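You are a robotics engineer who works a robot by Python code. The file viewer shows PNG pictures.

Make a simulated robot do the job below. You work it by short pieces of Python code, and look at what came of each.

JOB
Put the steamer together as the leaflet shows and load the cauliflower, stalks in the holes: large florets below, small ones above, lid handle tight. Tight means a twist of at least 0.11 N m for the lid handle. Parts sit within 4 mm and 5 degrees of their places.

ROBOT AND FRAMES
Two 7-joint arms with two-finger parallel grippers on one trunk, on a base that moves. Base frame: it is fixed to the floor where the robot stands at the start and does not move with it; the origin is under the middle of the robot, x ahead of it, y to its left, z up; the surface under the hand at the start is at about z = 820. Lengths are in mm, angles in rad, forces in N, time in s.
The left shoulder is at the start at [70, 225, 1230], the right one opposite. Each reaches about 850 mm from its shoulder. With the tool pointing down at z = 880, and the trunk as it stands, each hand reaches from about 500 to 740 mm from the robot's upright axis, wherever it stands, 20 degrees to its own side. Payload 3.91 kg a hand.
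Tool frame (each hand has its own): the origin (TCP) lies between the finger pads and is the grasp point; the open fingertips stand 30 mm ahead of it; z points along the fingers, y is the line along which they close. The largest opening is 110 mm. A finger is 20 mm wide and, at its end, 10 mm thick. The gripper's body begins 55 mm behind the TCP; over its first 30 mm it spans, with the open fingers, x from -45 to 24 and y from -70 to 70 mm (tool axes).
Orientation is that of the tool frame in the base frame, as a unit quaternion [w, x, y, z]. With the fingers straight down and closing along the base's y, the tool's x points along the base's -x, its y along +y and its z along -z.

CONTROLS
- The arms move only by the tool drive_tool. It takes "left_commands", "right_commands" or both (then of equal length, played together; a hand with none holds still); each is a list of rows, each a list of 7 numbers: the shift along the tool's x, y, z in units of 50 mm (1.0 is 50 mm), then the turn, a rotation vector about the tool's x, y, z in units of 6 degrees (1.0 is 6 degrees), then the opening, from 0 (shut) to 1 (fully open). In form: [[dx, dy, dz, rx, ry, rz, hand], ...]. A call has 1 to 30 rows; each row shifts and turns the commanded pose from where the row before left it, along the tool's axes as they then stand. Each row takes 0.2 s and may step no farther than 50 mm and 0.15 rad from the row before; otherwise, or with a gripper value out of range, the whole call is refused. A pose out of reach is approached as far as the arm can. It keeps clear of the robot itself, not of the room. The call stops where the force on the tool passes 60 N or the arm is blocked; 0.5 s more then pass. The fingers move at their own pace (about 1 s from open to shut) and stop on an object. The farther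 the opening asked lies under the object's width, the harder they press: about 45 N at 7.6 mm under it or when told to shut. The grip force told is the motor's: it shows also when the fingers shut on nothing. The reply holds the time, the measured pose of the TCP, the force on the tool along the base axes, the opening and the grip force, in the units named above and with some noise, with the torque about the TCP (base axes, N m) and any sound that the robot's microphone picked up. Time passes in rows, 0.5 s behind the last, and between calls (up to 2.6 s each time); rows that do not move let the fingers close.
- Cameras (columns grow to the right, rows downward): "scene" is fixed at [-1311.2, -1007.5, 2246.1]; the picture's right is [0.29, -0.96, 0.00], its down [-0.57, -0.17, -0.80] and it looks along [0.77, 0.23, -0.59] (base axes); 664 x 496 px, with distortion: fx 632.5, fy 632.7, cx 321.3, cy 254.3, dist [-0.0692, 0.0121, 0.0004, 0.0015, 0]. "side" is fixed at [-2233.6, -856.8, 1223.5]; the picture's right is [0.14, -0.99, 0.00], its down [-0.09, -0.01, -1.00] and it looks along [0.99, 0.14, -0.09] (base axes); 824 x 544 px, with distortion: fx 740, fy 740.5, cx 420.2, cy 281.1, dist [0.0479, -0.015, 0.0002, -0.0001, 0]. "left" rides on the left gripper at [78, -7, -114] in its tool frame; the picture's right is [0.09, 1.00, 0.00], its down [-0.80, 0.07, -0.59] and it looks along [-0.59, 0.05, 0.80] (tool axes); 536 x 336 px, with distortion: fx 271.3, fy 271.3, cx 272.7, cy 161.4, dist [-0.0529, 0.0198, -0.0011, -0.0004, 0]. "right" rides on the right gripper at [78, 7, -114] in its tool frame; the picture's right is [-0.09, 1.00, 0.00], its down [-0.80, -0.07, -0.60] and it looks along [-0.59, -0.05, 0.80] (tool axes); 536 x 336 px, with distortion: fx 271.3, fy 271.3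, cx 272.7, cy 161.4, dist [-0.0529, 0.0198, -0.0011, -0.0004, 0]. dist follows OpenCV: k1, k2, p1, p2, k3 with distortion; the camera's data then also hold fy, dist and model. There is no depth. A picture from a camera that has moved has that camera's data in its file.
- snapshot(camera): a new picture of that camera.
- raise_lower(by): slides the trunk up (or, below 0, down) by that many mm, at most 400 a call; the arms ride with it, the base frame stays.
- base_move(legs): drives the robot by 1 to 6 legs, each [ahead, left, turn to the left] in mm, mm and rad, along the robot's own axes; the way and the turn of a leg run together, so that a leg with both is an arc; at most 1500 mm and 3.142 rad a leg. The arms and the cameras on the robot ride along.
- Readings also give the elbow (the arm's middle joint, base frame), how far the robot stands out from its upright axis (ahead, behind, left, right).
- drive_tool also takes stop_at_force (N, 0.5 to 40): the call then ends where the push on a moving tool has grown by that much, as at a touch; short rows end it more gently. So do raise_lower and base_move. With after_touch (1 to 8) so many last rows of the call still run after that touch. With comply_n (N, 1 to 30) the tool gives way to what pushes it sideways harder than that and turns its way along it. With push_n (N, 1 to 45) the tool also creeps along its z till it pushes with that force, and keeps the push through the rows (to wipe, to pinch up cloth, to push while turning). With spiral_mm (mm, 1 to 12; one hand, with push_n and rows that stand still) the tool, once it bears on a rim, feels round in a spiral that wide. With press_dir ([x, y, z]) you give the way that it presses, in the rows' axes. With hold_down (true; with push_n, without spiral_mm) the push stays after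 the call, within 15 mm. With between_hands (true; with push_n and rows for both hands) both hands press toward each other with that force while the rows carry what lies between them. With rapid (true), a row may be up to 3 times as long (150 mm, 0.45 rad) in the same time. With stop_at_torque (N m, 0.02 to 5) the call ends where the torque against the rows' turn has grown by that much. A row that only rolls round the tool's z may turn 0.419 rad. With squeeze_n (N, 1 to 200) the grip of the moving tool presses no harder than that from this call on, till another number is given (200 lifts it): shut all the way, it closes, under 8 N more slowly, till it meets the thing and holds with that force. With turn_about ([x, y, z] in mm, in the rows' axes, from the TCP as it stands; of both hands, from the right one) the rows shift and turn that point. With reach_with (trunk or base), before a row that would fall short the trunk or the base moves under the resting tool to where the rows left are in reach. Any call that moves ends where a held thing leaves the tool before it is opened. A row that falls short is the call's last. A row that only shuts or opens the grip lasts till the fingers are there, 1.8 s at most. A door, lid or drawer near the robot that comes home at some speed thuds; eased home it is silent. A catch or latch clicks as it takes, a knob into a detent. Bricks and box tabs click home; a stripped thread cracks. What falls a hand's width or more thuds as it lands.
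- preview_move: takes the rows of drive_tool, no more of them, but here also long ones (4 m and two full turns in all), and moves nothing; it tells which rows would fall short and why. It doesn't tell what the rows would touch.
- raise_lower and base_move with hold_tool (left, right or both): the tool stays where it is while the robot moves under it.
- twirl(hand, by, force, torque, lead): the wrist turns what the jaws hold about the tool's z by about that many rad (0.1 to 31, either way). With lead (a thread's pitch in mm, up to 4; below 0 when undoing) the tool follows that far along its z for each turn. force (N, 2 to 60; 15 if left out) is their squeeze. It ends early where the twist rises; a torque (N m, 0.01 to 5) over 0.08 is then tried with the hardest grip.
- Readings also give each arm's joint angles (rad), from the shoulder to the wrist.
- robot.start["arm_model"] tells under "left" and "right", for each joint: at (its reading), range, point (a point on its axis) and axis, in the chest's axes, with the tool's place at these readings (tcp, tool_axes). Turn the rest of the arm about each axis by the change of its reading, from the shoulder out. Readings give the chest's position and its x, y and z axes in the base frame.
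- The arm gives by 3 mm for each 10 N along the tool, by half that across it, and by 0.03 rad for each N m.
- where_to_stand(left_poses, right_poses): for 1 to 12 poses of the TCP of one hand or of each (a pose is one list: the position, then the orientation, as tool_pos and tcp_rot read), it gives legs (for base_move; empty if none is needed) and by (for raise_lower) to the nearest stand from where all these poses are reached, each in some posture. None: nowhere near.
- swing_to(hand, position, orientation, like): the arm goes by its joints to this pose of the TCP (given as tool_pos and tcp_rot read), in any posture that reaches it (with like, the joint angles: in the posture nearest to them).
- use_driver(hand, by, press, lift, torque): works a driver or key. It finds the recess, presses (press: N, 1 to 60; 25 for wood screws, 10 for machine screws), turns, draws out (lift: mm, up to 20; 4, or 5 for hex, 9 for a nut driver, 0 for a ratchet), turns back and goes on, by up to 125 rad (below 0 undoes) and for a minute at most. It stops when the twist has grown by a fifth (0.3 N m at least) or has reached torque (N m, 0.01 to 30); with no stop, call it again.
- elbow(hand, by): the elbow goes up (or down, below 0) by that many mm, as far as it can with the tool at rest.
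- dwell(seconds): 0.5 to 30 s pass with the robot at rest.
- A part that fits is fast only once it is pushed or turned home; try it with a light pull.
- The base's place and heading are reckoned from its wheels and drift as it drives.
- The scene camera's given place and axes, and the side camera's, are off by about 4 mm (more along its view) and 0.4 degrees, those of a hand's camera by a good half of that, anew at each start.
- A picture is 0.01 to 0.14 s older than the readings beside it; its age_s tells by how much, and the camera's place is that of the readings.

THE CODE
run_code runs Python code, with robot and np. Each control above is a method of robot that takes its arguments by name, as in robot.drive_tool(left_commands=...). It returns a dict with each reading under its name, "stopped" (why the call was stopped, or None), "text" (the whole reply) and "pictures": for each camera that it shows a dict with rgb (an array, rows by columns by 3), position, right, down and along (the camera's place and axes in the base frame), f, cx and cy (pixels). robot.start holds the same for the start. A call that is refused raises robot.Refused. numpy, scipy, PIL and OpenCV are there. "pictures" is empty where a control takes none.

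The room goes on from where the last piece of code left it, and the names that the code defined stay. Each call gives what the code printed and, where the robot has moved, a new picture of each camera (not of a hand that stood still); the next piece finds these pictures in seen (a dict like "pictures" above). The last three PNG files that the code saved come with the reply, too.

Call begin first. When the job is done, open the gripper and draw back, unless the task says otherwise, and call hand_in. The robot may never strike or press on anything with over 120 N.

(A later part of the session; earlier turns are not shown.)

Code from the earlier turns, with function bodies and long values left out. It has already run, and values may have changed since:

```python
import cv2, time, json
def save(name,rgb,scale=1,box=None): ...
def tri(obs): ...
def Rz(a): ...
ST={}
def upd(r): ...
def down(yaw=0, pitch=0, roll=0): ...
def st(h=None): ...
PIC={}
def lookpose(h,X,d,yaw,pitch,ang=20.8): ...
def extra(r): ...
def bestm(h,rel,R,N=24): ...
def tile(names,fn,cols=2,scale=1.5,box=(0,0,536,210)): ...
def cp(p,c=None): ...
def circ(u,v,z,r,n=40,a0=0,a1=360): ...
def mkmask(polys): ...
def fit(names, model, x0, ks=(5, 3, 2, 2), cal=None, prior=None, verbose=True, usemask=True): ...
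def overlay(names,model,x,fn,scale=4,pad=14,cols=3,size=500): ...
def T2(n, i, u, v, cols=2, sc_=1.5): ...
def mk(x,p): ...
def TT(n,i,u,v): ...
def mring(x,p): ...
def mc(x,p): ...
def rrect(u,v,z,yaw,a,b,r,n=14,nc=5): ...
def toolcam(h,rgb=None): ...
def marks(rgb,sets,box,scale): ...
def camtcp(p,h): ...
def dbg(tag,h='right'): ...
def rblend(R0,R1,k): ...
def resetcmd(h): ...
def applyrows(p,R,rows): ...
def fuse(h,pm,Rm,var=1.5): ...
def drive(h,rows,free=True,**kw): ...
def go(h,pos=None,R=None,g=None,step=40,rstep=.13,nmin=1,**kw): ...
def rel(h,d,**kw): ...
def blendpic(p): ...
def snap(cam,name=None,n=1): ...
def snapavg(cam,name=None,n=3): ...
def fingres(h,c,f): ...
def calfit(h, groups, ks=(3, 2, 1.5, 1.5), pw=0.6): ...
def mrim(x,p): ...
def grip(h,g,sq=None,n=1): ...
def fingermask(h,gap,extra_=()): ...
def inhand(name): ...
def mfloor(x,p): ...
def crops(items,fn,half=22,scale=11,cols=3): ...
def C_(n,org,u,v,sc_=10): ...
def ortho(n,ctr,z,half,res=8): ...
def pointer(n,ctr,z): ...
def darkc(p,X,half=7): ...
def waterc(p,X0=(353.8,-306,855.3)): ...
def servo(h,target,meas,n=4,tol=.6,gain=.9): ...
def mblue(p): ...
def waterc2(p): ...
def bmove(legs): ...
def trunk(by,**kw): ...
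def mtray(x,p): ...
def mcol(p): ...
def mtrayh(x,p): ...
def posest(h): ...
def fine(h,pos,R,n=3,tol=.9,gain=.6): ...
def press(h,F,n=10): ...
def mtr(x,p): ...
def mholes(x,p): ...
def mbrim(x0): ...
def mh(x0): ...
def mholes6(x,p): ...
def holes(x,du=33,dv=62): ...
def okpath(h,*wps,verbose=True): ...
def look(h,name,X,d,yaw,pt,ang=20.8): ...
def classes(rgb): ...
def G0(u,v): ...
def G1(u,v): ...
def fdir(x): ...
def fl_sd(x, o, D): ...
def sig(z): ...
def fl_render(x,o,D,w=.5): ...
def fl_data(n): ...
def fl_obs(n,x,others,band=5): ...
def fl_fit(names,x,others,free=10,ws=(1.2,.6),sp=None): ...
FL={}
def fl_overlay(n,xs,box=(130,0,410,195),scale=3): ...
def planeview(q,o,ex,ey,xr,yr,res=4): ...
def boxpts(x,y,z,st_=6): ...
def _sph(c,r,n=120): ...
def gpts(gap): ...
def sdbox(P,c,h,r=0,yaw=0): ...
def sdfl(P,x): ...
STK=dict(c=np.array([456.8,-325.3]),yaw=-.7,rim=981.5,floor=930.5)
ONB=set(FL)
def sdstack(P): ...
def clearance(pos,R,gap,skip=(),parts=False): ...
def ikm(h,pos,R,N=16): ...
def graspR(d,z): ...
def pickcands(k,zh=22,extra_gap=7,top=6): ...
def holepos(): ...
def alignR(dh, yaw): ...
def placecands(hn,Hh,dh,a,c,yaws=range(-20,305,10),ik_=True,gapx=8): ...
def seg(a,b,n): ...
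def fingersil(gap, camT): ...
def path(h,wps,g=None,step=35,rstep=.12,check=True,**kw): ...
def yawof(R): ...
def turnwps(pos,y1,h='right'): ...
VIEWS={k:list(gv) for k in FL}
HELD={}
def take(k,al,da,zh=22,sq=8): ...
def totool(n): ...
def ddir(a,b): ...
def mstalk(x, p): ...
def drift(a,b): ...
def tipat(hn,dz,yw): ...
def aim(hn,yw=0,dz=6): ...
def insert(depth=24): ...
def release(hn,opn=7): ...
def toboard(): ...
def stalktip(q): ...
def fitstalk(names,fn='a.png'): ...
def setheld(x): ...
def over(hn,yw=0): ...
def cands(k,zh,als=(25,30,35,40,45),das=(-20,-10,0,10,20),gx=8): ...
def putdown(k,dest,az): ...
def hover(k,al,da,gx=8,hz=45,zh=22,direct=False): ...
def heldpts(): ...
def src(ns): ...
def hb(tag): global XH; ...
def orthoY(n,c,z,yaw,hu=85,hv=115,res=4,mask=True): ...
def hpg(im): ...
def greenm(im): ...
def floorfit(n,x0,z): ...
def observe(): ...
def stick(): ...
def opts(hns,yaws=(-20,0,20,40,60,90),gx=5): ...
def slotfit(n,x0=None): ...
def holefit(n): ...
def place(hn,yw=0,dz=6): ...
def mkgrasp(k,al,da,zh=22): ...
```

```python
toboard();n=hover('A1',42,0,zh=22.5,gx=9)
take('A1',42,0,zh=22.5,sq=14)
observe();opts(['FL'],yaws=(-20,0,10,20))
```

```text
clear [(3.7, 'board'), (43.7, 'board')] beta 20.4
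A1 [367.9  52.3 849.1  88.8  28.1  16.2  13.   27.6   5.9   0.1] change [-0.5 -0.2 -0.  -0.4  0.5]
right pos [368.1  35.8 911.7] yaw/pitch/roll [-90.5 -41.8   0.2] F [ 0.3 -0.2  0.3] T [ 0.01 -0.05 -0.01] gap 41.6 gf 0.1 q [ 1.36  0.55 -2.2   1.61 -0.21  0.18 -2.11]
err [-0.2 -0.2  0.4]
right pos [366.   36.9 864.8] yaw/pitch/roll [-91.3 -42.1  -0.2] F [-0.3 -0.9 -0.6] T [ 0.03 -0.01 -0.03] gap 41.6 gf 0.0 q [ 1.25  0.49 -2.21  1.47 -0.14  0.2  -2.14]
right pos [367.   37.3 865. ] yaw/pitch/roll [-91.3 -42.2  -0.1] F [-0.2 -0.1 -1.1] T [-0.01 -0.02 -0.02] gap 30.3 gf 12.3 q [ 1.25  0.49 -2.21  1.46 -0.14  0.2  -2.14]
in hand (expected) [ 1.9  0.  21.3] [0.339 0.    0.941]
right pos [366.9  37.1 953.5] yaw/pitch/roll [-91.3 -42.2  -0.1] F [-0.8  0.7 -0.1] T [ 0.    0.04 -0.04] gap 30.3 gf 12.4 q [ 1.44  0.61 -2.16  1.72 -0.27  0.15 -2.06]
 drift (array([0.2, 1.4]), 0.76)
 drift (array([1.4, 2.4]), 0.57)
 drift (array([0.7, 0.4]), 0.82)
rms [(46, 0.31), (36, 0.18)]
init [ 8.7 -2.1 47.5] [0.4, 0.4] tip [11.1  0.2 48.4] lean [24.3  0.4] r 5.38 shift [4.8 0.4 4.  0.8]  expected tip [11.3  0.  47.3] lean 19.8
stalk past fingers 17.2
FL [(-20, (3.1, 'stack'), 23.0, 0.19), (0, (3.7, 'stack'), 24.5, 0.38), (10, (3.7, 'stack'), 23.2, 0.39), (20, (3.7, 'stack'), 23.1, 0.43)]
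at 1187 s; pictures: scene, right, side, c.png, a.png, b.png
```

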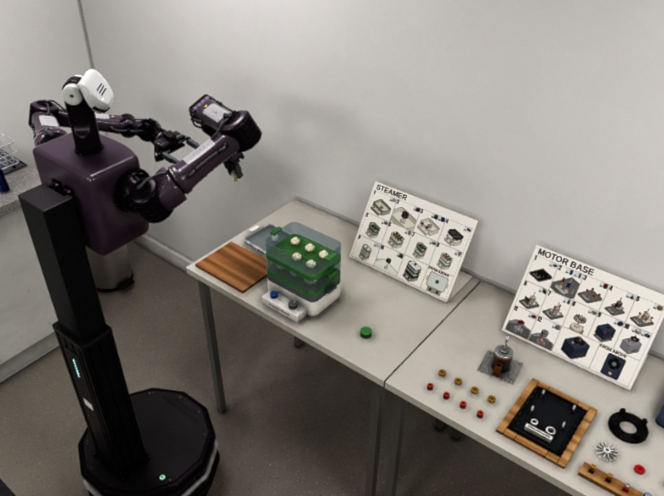

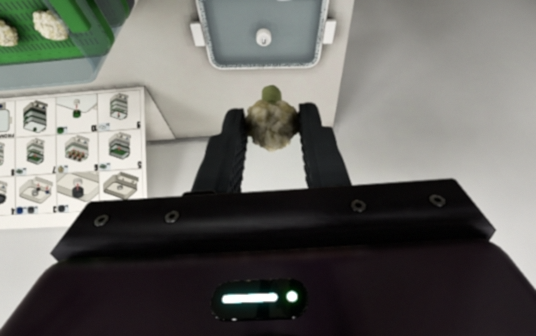

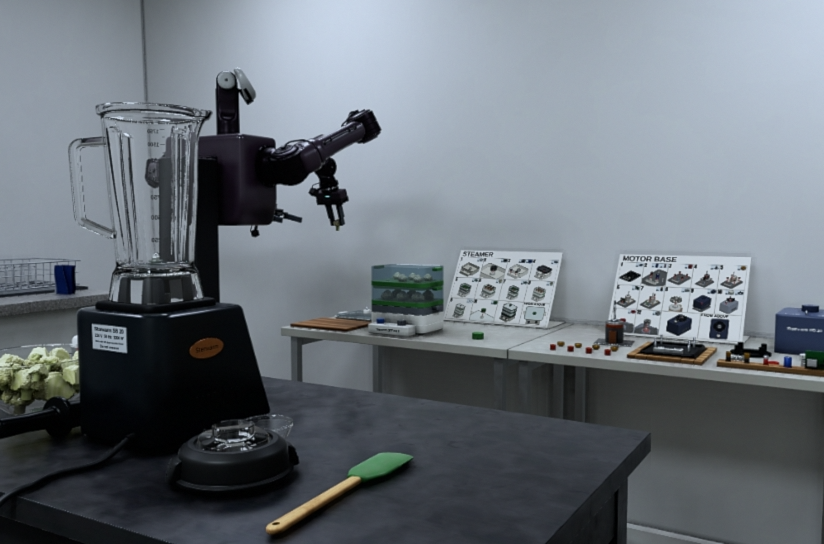

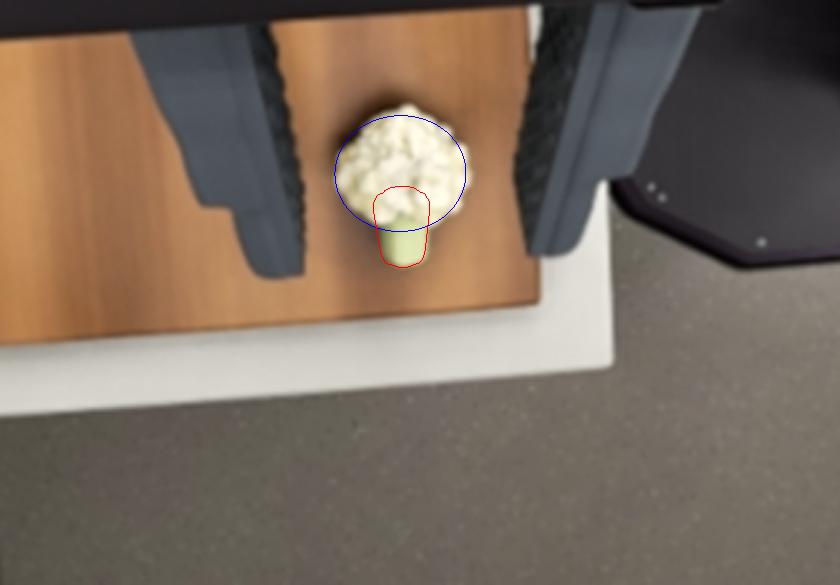

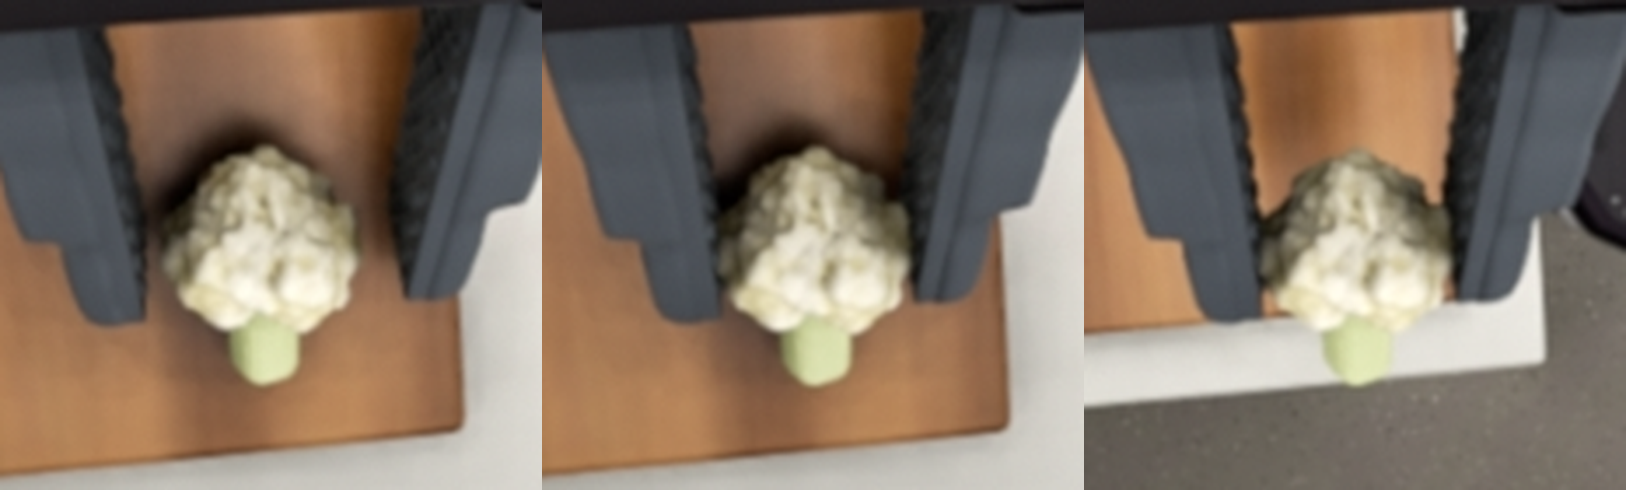

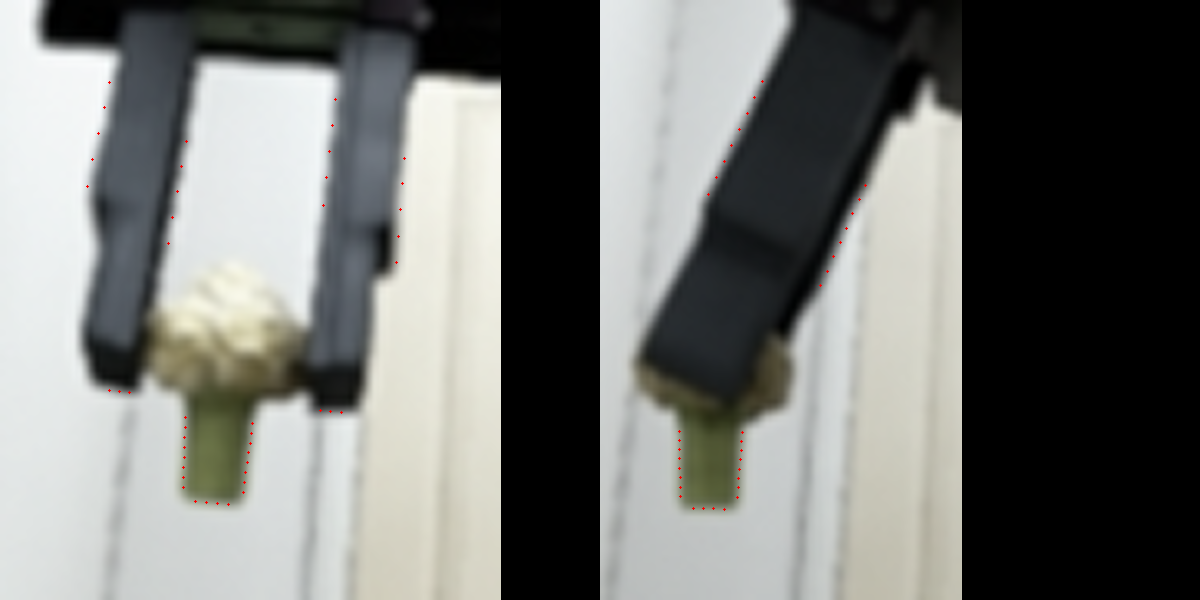

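```python
place('FL',5)
if HELD['k'] is None:
    path('right',[((440,-326,1130),down(0,3))],g=1.);upd(robot.dwell(seconds=1));snap('right','chk1',3);PIC['chk1']['mask']=fingermask('right',110)
    c,s_=slotfit('chk1');print(c,s_)
    A,_=orthoY('chk1',c,STK['floor']+11,STK['yaw'])
    for hu in(-33,33):
        for hv in(-62,0,62): cv2.circle(A,(int((115-hv)*4),int((85-hu)*4)),66,(255,0,0),1)
    save('b.png',A)
    snap('side','sd',4);save('c.png',PIC['sd']['rgb'],8,box=(355,245,460,345))
```

```text
obr->ov [0.1 0.2] 0.94
clear at seat [(-2.1, 'stack'), (17.8, 'stack')]
 basket [ 458.1 -324.7] tip [ 422.8 -263.2 1002.2] err [2.8 0.7] drift (array([0.1, 0.1]), 0.93)
 basket [ 456.7 -325.6] tip [ 423.4 -263.5 1000.7] err [0.8 0.1] drift (array([0. , 0.1]), 0.93)
  >> stopped in row 20 (right hand): the force on the tool changed by as much as was asked; the commanded pose now lies on the row's line, as far along as the tool got
right pos [ 413.4 -263.2 1028.2] yaw/pitch/roll [ 5.2 24.4 -0.5] F [-0.2 -0.7 -0.6] T [ 0.03 -0.03 -0.04] gap 30.3 gf 11.9 q [ 1.69  1.24 -2.09  2.   -0.82 -0.37  2.11]
tip depth 16.1 drift (array([0.1, 0.3]), 0.88)
after release drift (array([ 0.2, -0.9]), 0.94)
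right pos [ 414.  -263.1 1028. ] yaw/pitch/roll [ 5.1 24.6  0. ] F [ 1.  -0.1  0.4] T [ 0.04 -0.02 -0.01] gap 37.2 gf 0.1 q [ 1.69  1.24 -2.09  2.   -0.81 -0.37  2.1 ]
[ 456.827 -325.927] 0.8620035648345947
at 1206 s; pictures: scene, right, side, a.png, b.png, c.png
```

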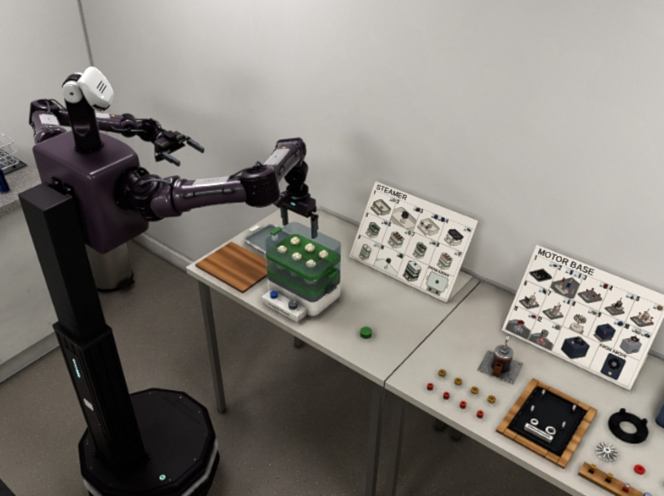

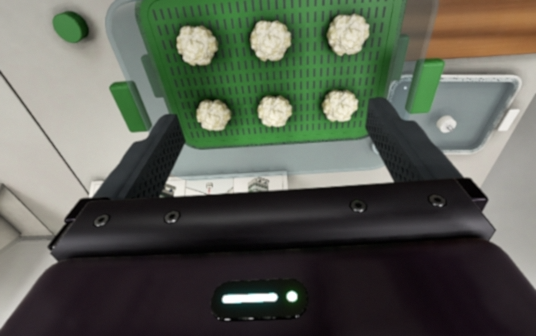

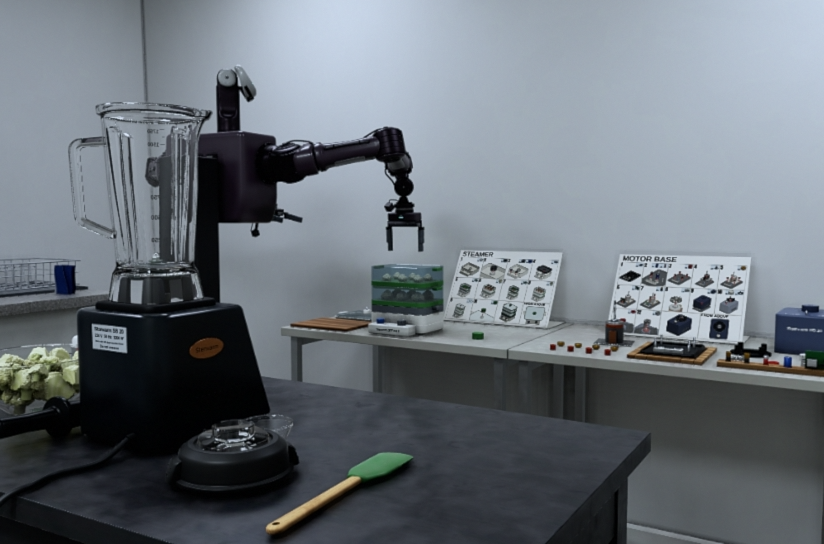

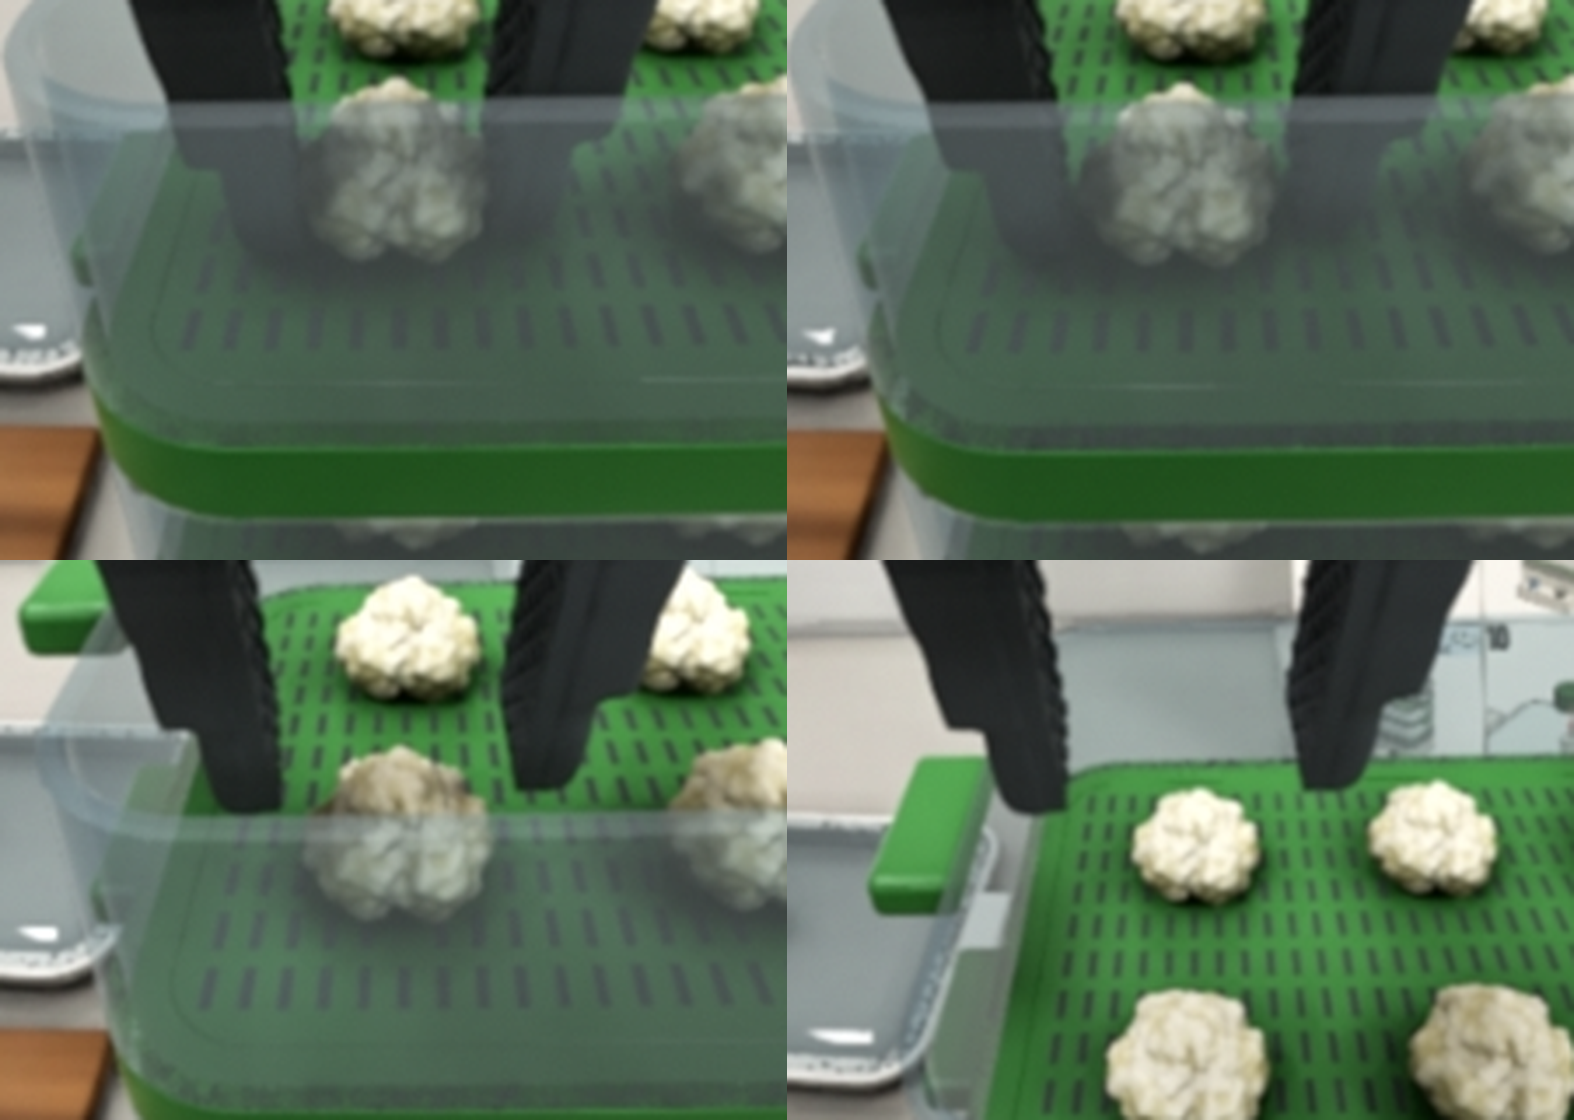

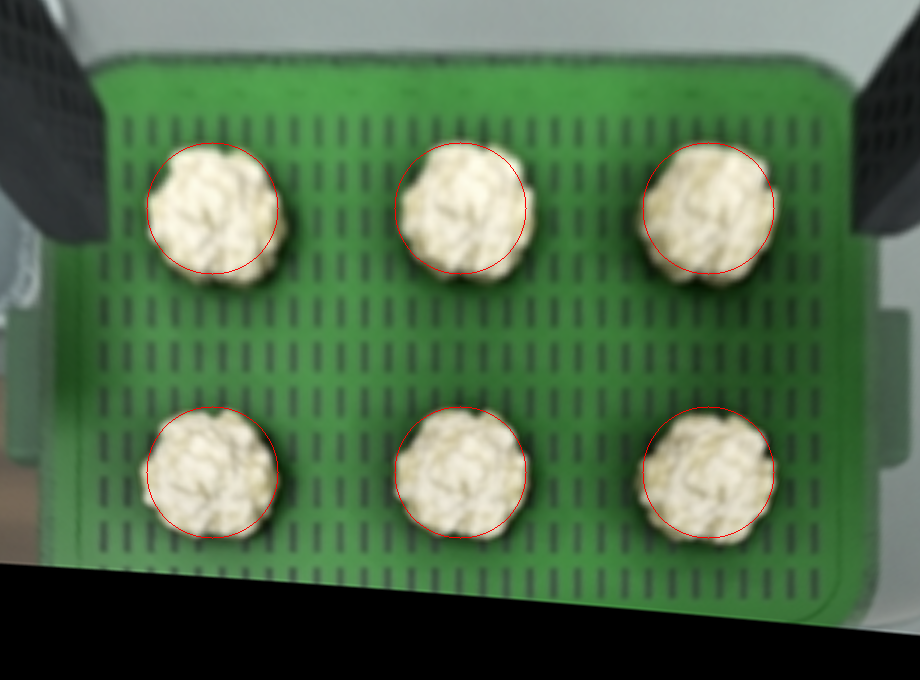

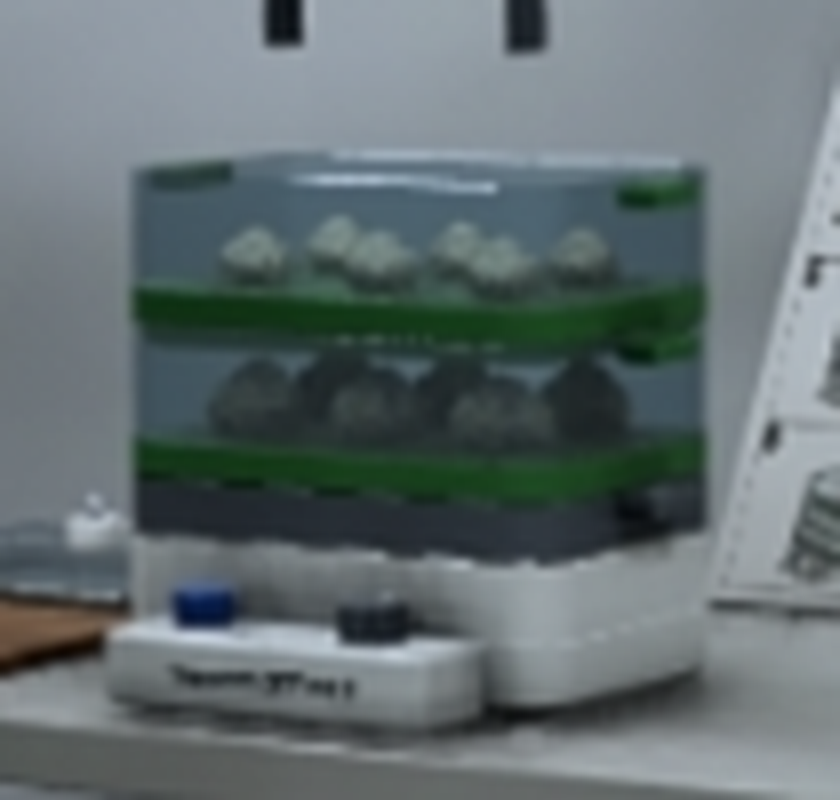

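```python
crops([(n,(632,-25,850)) for n in('ld1','ld2','ld3')],'a.png',half=28,scale=9)
tile(['ld1','ld2','ld3'],'b.png',cols=1,scale=2.6,box=(60,0,480,190))
```

```text
ld1 origin 247 54
ld2 origin 245 59
ld3 origin 246 59
at 1206 s; pictures: a.png, b.png
```

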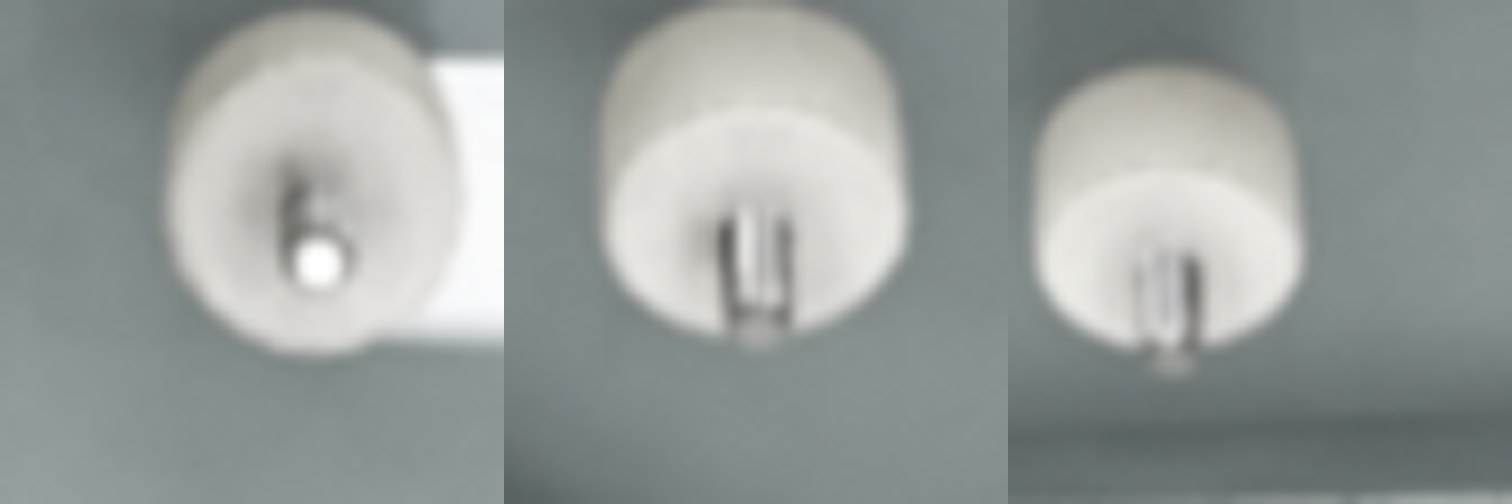

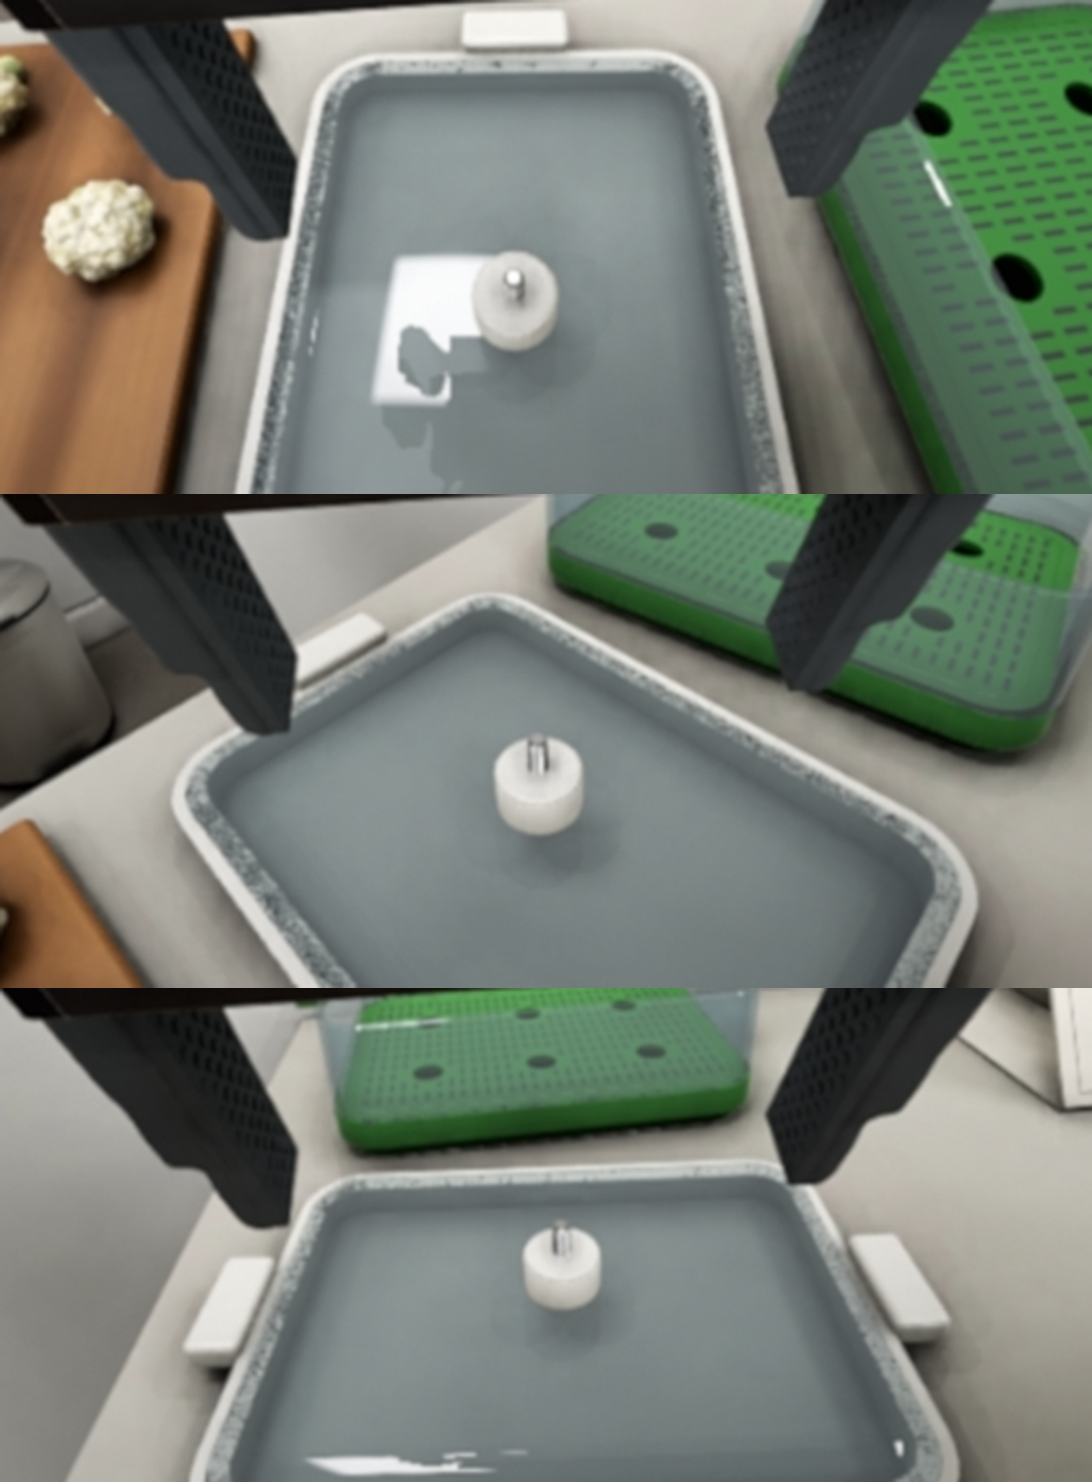

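```python
ls=['ld1','ld2','ld3']
B,e=tri([(cp(PIC[n]),u,v) for n,(u,v) in zip(ls,[(281.5,76.6),(272.6,83.2),(263.5,87.6)])]);print('boss top',B.round(1),e)
S,e=tri([(cp(PIC[n]),u,v) for n,(u,v) in zip(ls,[(281.9,82.8),(272.7,94.7),(263.6,98.3)])]);print('stud top',S.round(1),e)
def mboss(x,p):
    d=p['position'][:2]-x[:2];a=np.degrees(np.arctan2(d[1],d[0]))
    return [(*circ(x[0],x[1],x[2],x[4],24,a+95,a+265),{'pol':1}),(*circ(x[0],x[1],x[3],x[4],24,a-75,a+75),{'pol':1})]
xbo=fit(ls,mboss,[B[0],B[1],B[2],B[2]-16,13],ks=(3,2,1.5));print(xbo.round(2))
overlay(ls,mboss,xbo,'a.png')
def mlid(x,p): return [(*rrect(x[0],x[1],x[2],x[3],x[4],x[5],x[6]),{'pol':1}),(*rrect(x[0],x[1],x[2],x[3],x[7],x[8],x[9]),{'pol':-1})]
overlay(ls,mlid,[xbo[0],xbo[1],xbo[3],-3,80,110,25,70,100,15],'b.png',size=540)
```

```text
boss top [625.5 -32.3 856.5] [1.1, 0.8, 1.5]
stud top [625.6 -32.3 869. ] [1.2, 0.6, 1.6]
rms [(37, 0.38), (48, 0.32), (23, 0.96)]
[625.83 -31.5  856.5  843.73  12.95]
at 1206 s; pictures: a.png, b.png
```

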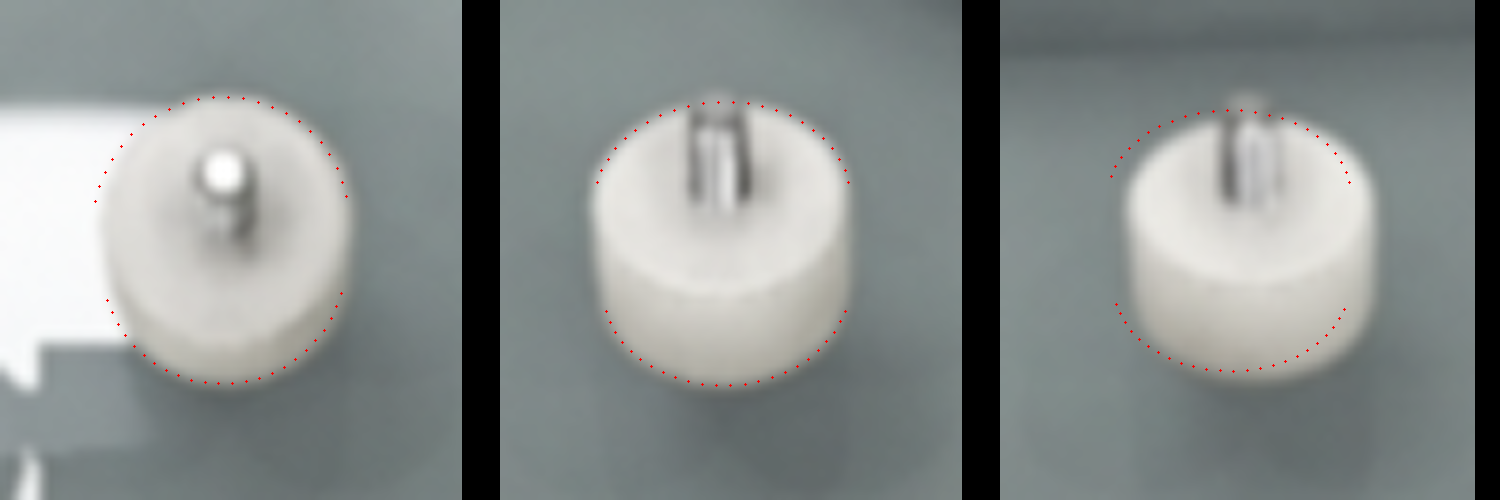

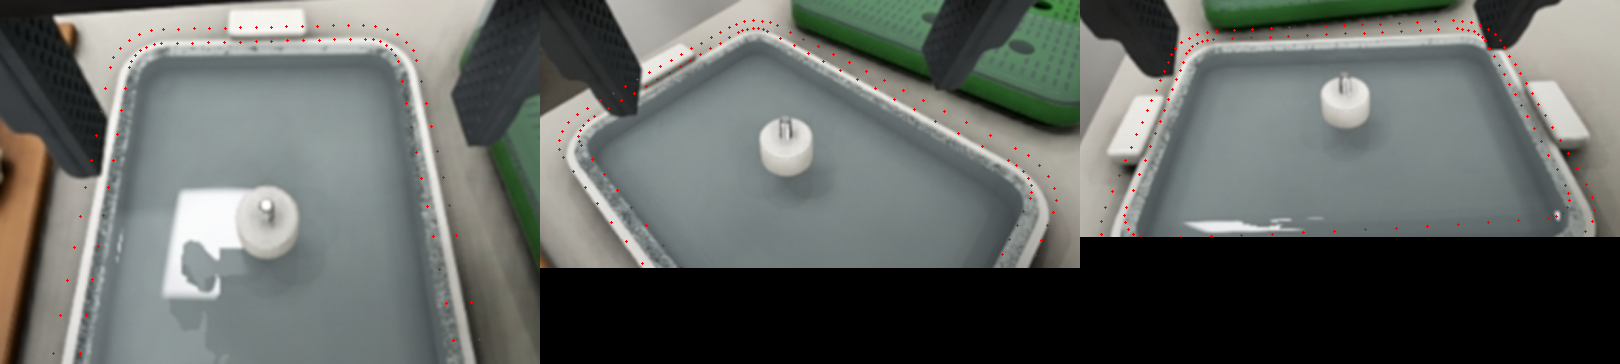

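```python
def mlid(x,p): return [(*rrect(x[0],x[1],x[2],x[3],x[4],x[5],x[6]),{'pol':1})]
xl=fit(ls,mlid,[xbo[0],xbo[1],830,-3,76,106,21],ks=(4,3,2,1.5));print(xl.round(2))
overlay(ls,mlid,xl,'b.png',size=900,cols=2)
A=ortho('ld3',xbo[:2],843,(100,140),res=4);A2=ortho('ld1',xbo[:2],843,(100,140),res=4);save('a.png',np.vstack([A,A2]),.9)
```

```text
rms [(32, 0.57), (22, 0.78), (37, 0.62)]
[622.46 -31.28 840.09  -3.93  73.6  103.24  21.58]
at 1206 s; pictures: b.png, a.png
```

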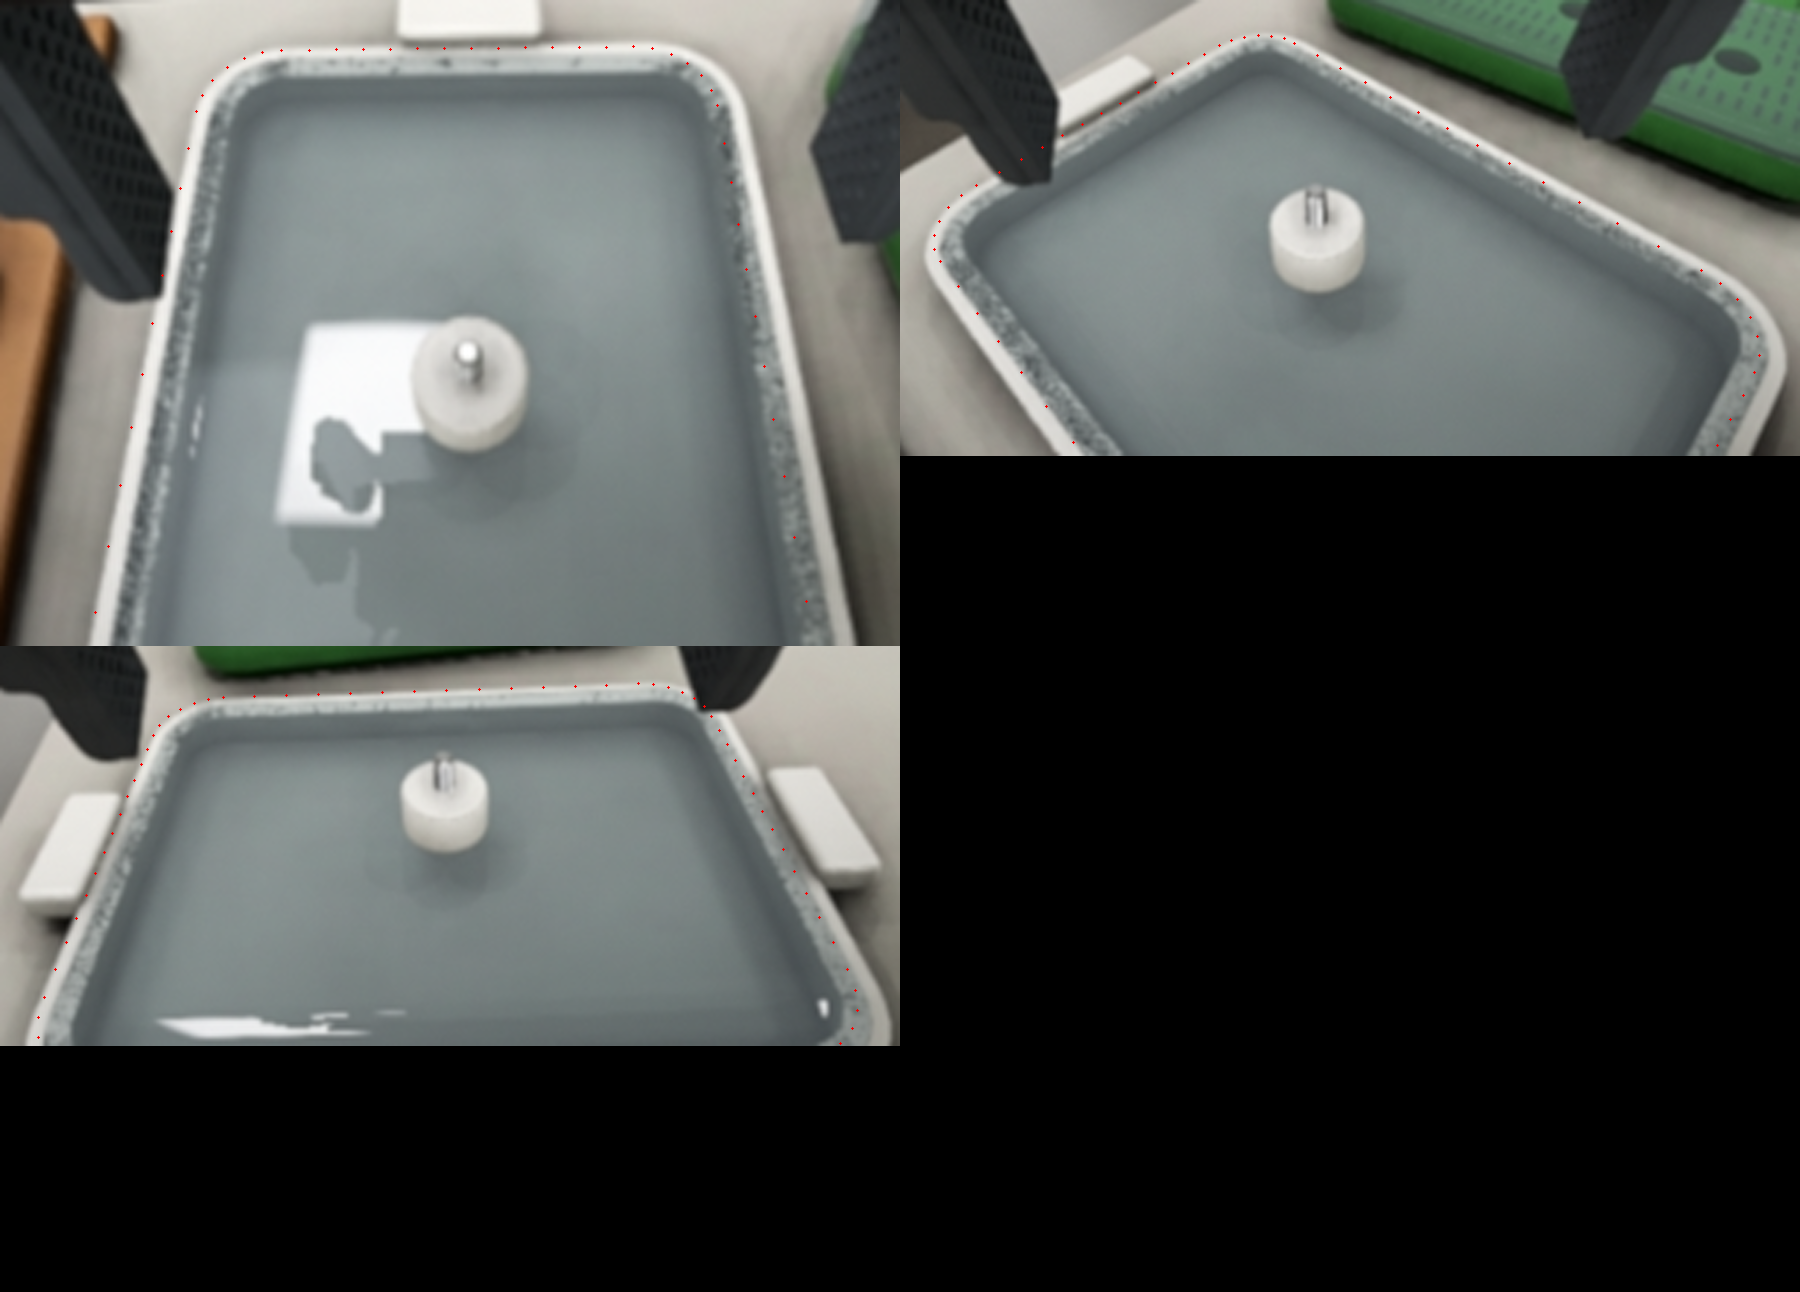

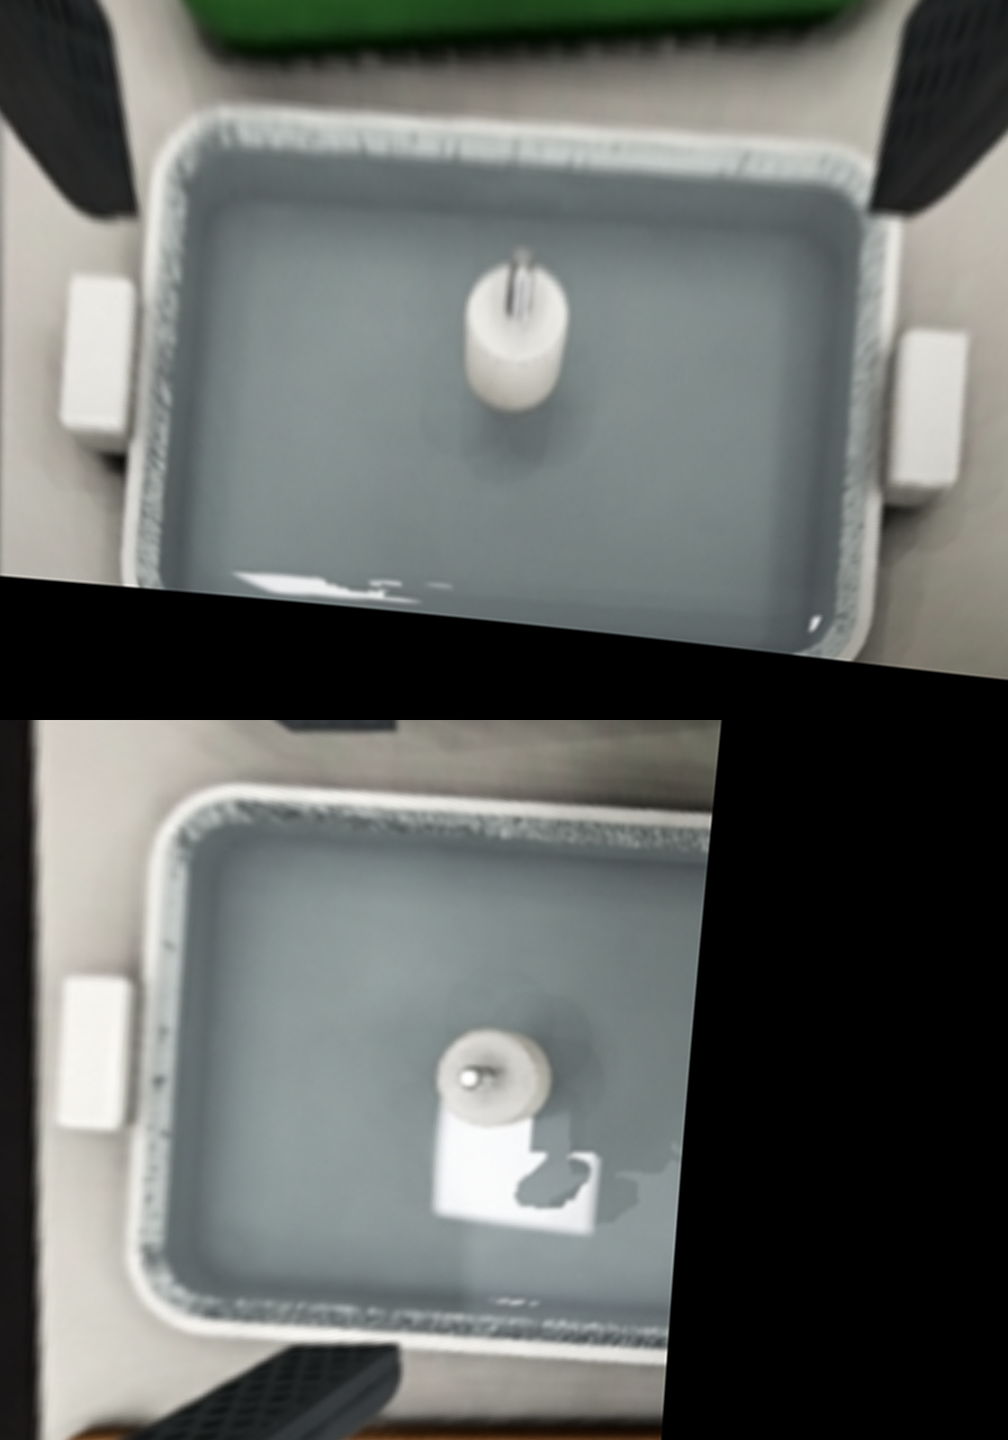

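```python
def mlid2(x,p): return [(*rrect(x[0],x[1],x[2],x[3],80,110,25),{'pol':1})]
xl=fit(ls,mlid2,[xbo[0],xbo[1],832,-3.7],ks=(3,2,1.5));print(xl.round(2));overlay(ls,mlid2,xl,'b.png',size=540)
for u0,v0,h in[(-60,45,0),(-20,9,0),(-20,9,8),(-10,-30,5),(-30,0,12)]:
  for z in(1270,1320,1370,1420):
    Rh=Rz(np.radians(h));f=lambda x,yw:bestm('right',Rh.T@(np.array(x)-[u0,v0,z]),Rh.T@down(yw))
    print(u0,v0,h,z,'lid',np.round([f((626,-32,876),88),f((626,-32,960),88)],2),'top',np.round([f((456,-325,1092),90),f((456,-325,1140),90)],2),'knob',np.round([f((425,-609,852),90),f((425,-609,1000),90)],2))
```

```text
rms [(43, 0.41), (48, 0.42), (21, 0.63)]
[626.19 -31.43 833.02  -3.59]
-60 45 0 1270 lid [0. 0.] top [0.13 0.08] knob [0.05 0.09]
-60 45 0 1320 lid [0. 0.] top [0.19 0.09] knob [0.   0.16]
-60 45 0 1370 lid [0. 0.] top [0.25 0.16] knob [0.   0.13]
-60 45 0 1420 lid [0. 0.] top [0.32 0.25] knob [0.   0.04]
-20 9 0 1270 lid [0.   0.02] top [0.13 0.09] knob [0.42 0.14]
-20 9 0 1320 lid [0. 0.] top [0.18 0.11] knob [0.52 0.23]
-20 9 0 1370 lid [0. 0.] top [0.24 0.19] knob [0.35 0.34]
-20 9 0 1420 lid [0. 0.] top [0.31 0.25] knob [0.   0.45]
-20 9 8 1270 lid [0.33 0.17] top [0. 0.] knob [0.44 0.02]
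-20 9 8 1320 lid [0.13 0.31] top [0.06 0.  ] knob [0.49 0.16]
-20 9 8 1370 lid [0.   0.32] top [0.16 0.07] knob [0.42 0.32]
-20 9 8 1420 lid [0.   0.02] top [0.26 0.17] knob [0.   0.45]
-10 -30 5 1270 lid [0.08 0.26] top [0.1  0.06] knob [0.44 0.02]
-10 -30 5 1320 lid [0.   0.16] top [0.15 0.09] knob [0.5  0.16]
-10 -30 5 1370 lid [0.   0.02] top [0.22 0.15] knob [0.49 0.32]
-10 -30 5 1420 lid [0. 0.] top [0.28 0.23] knob [0.54 0.44]
-30 0 12 1270 lid [0.32 0.3 ] top [0. 0.] knob [0.43 0.  ]
-30 0 12 1320 lid [0.24 0.31] top [0.02 0.  ] knob [0.4  0.11]
-30 0 12 1370 lid [0.   0.35] top [0.1  0.03] knob [0.27 0.3 ]
-30 0 12 1420 lid [0.  0.1] top [0.22 0.11] knob [0.   0.29]
at 1206 s; pictures: b.png
```

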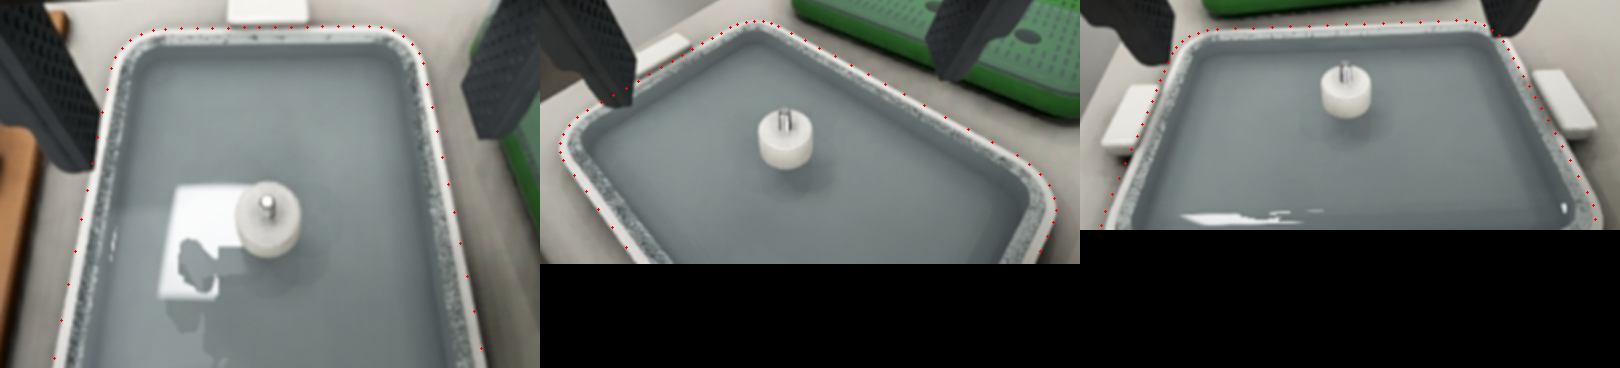

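```python
u0,v0=-20,9
for h,z in[(18,1300),(18,1340),(24,1340),(24,1380)]:
    Rh=Rz(np.radians(h));f=lambda x,yw:bestm('right',Rh.T@(np.array(x)-[u0,v0,z]),Rh.T@down(yw))
    print(h,z,'lid',np.round([f((626,-32,zz),yw) for yw in(0,88) for zz in(876,1000,1080)],2))
for h,z in[(-8,1380),(-8,1420),(-14,1380),(-14,1420),(-20,1420)]:
    Rh=Rz(np.radians(h));f=lambda x,yw:bestm('right',Rh.T@(np.array(x)-[u0,v0,z]),Rh.T@down(yw))
    print(h,z,'top',np.round([f((456,-325,zz),yw) for yw in(0,90) for zz in(1092,1150)],2),'knob',np.round([f((425,-609,zz),90) for zz in(852,1000,1130)],2))
```

```text
18 1300 lid [0.39 0.32 0.17 0.41 0.32 0.25]
18 1340 lid [0.43 0.35 0.23 0.42 0.35 0.29]
24 1340 lid [0.47 0.36 0.25 0.48 0.35 0.28]
24 1380 lid [0.51 0.39 0.3  0.5  0.39 0.31]
-8 1380 top [0.26 0.26 0.3  0.26] knob [0.   0.36 0.11]
-8 1420 top [0.33 0.28 0.34 0.29] knob [0.   0.39 0.22]
-14 1380 top [0.32 0.23 0.32 0.21] knob [0.   0.31 0.17]
-14 1420 top [0.36 0.31 0.36 0.28] knob [0.   0.27 0.22]
-20 1420 top [0.37 0.32 0.37 0.34] knob [0.   0.   0.17]
at 1206 s; pictures: none, as the robot has not moved
```

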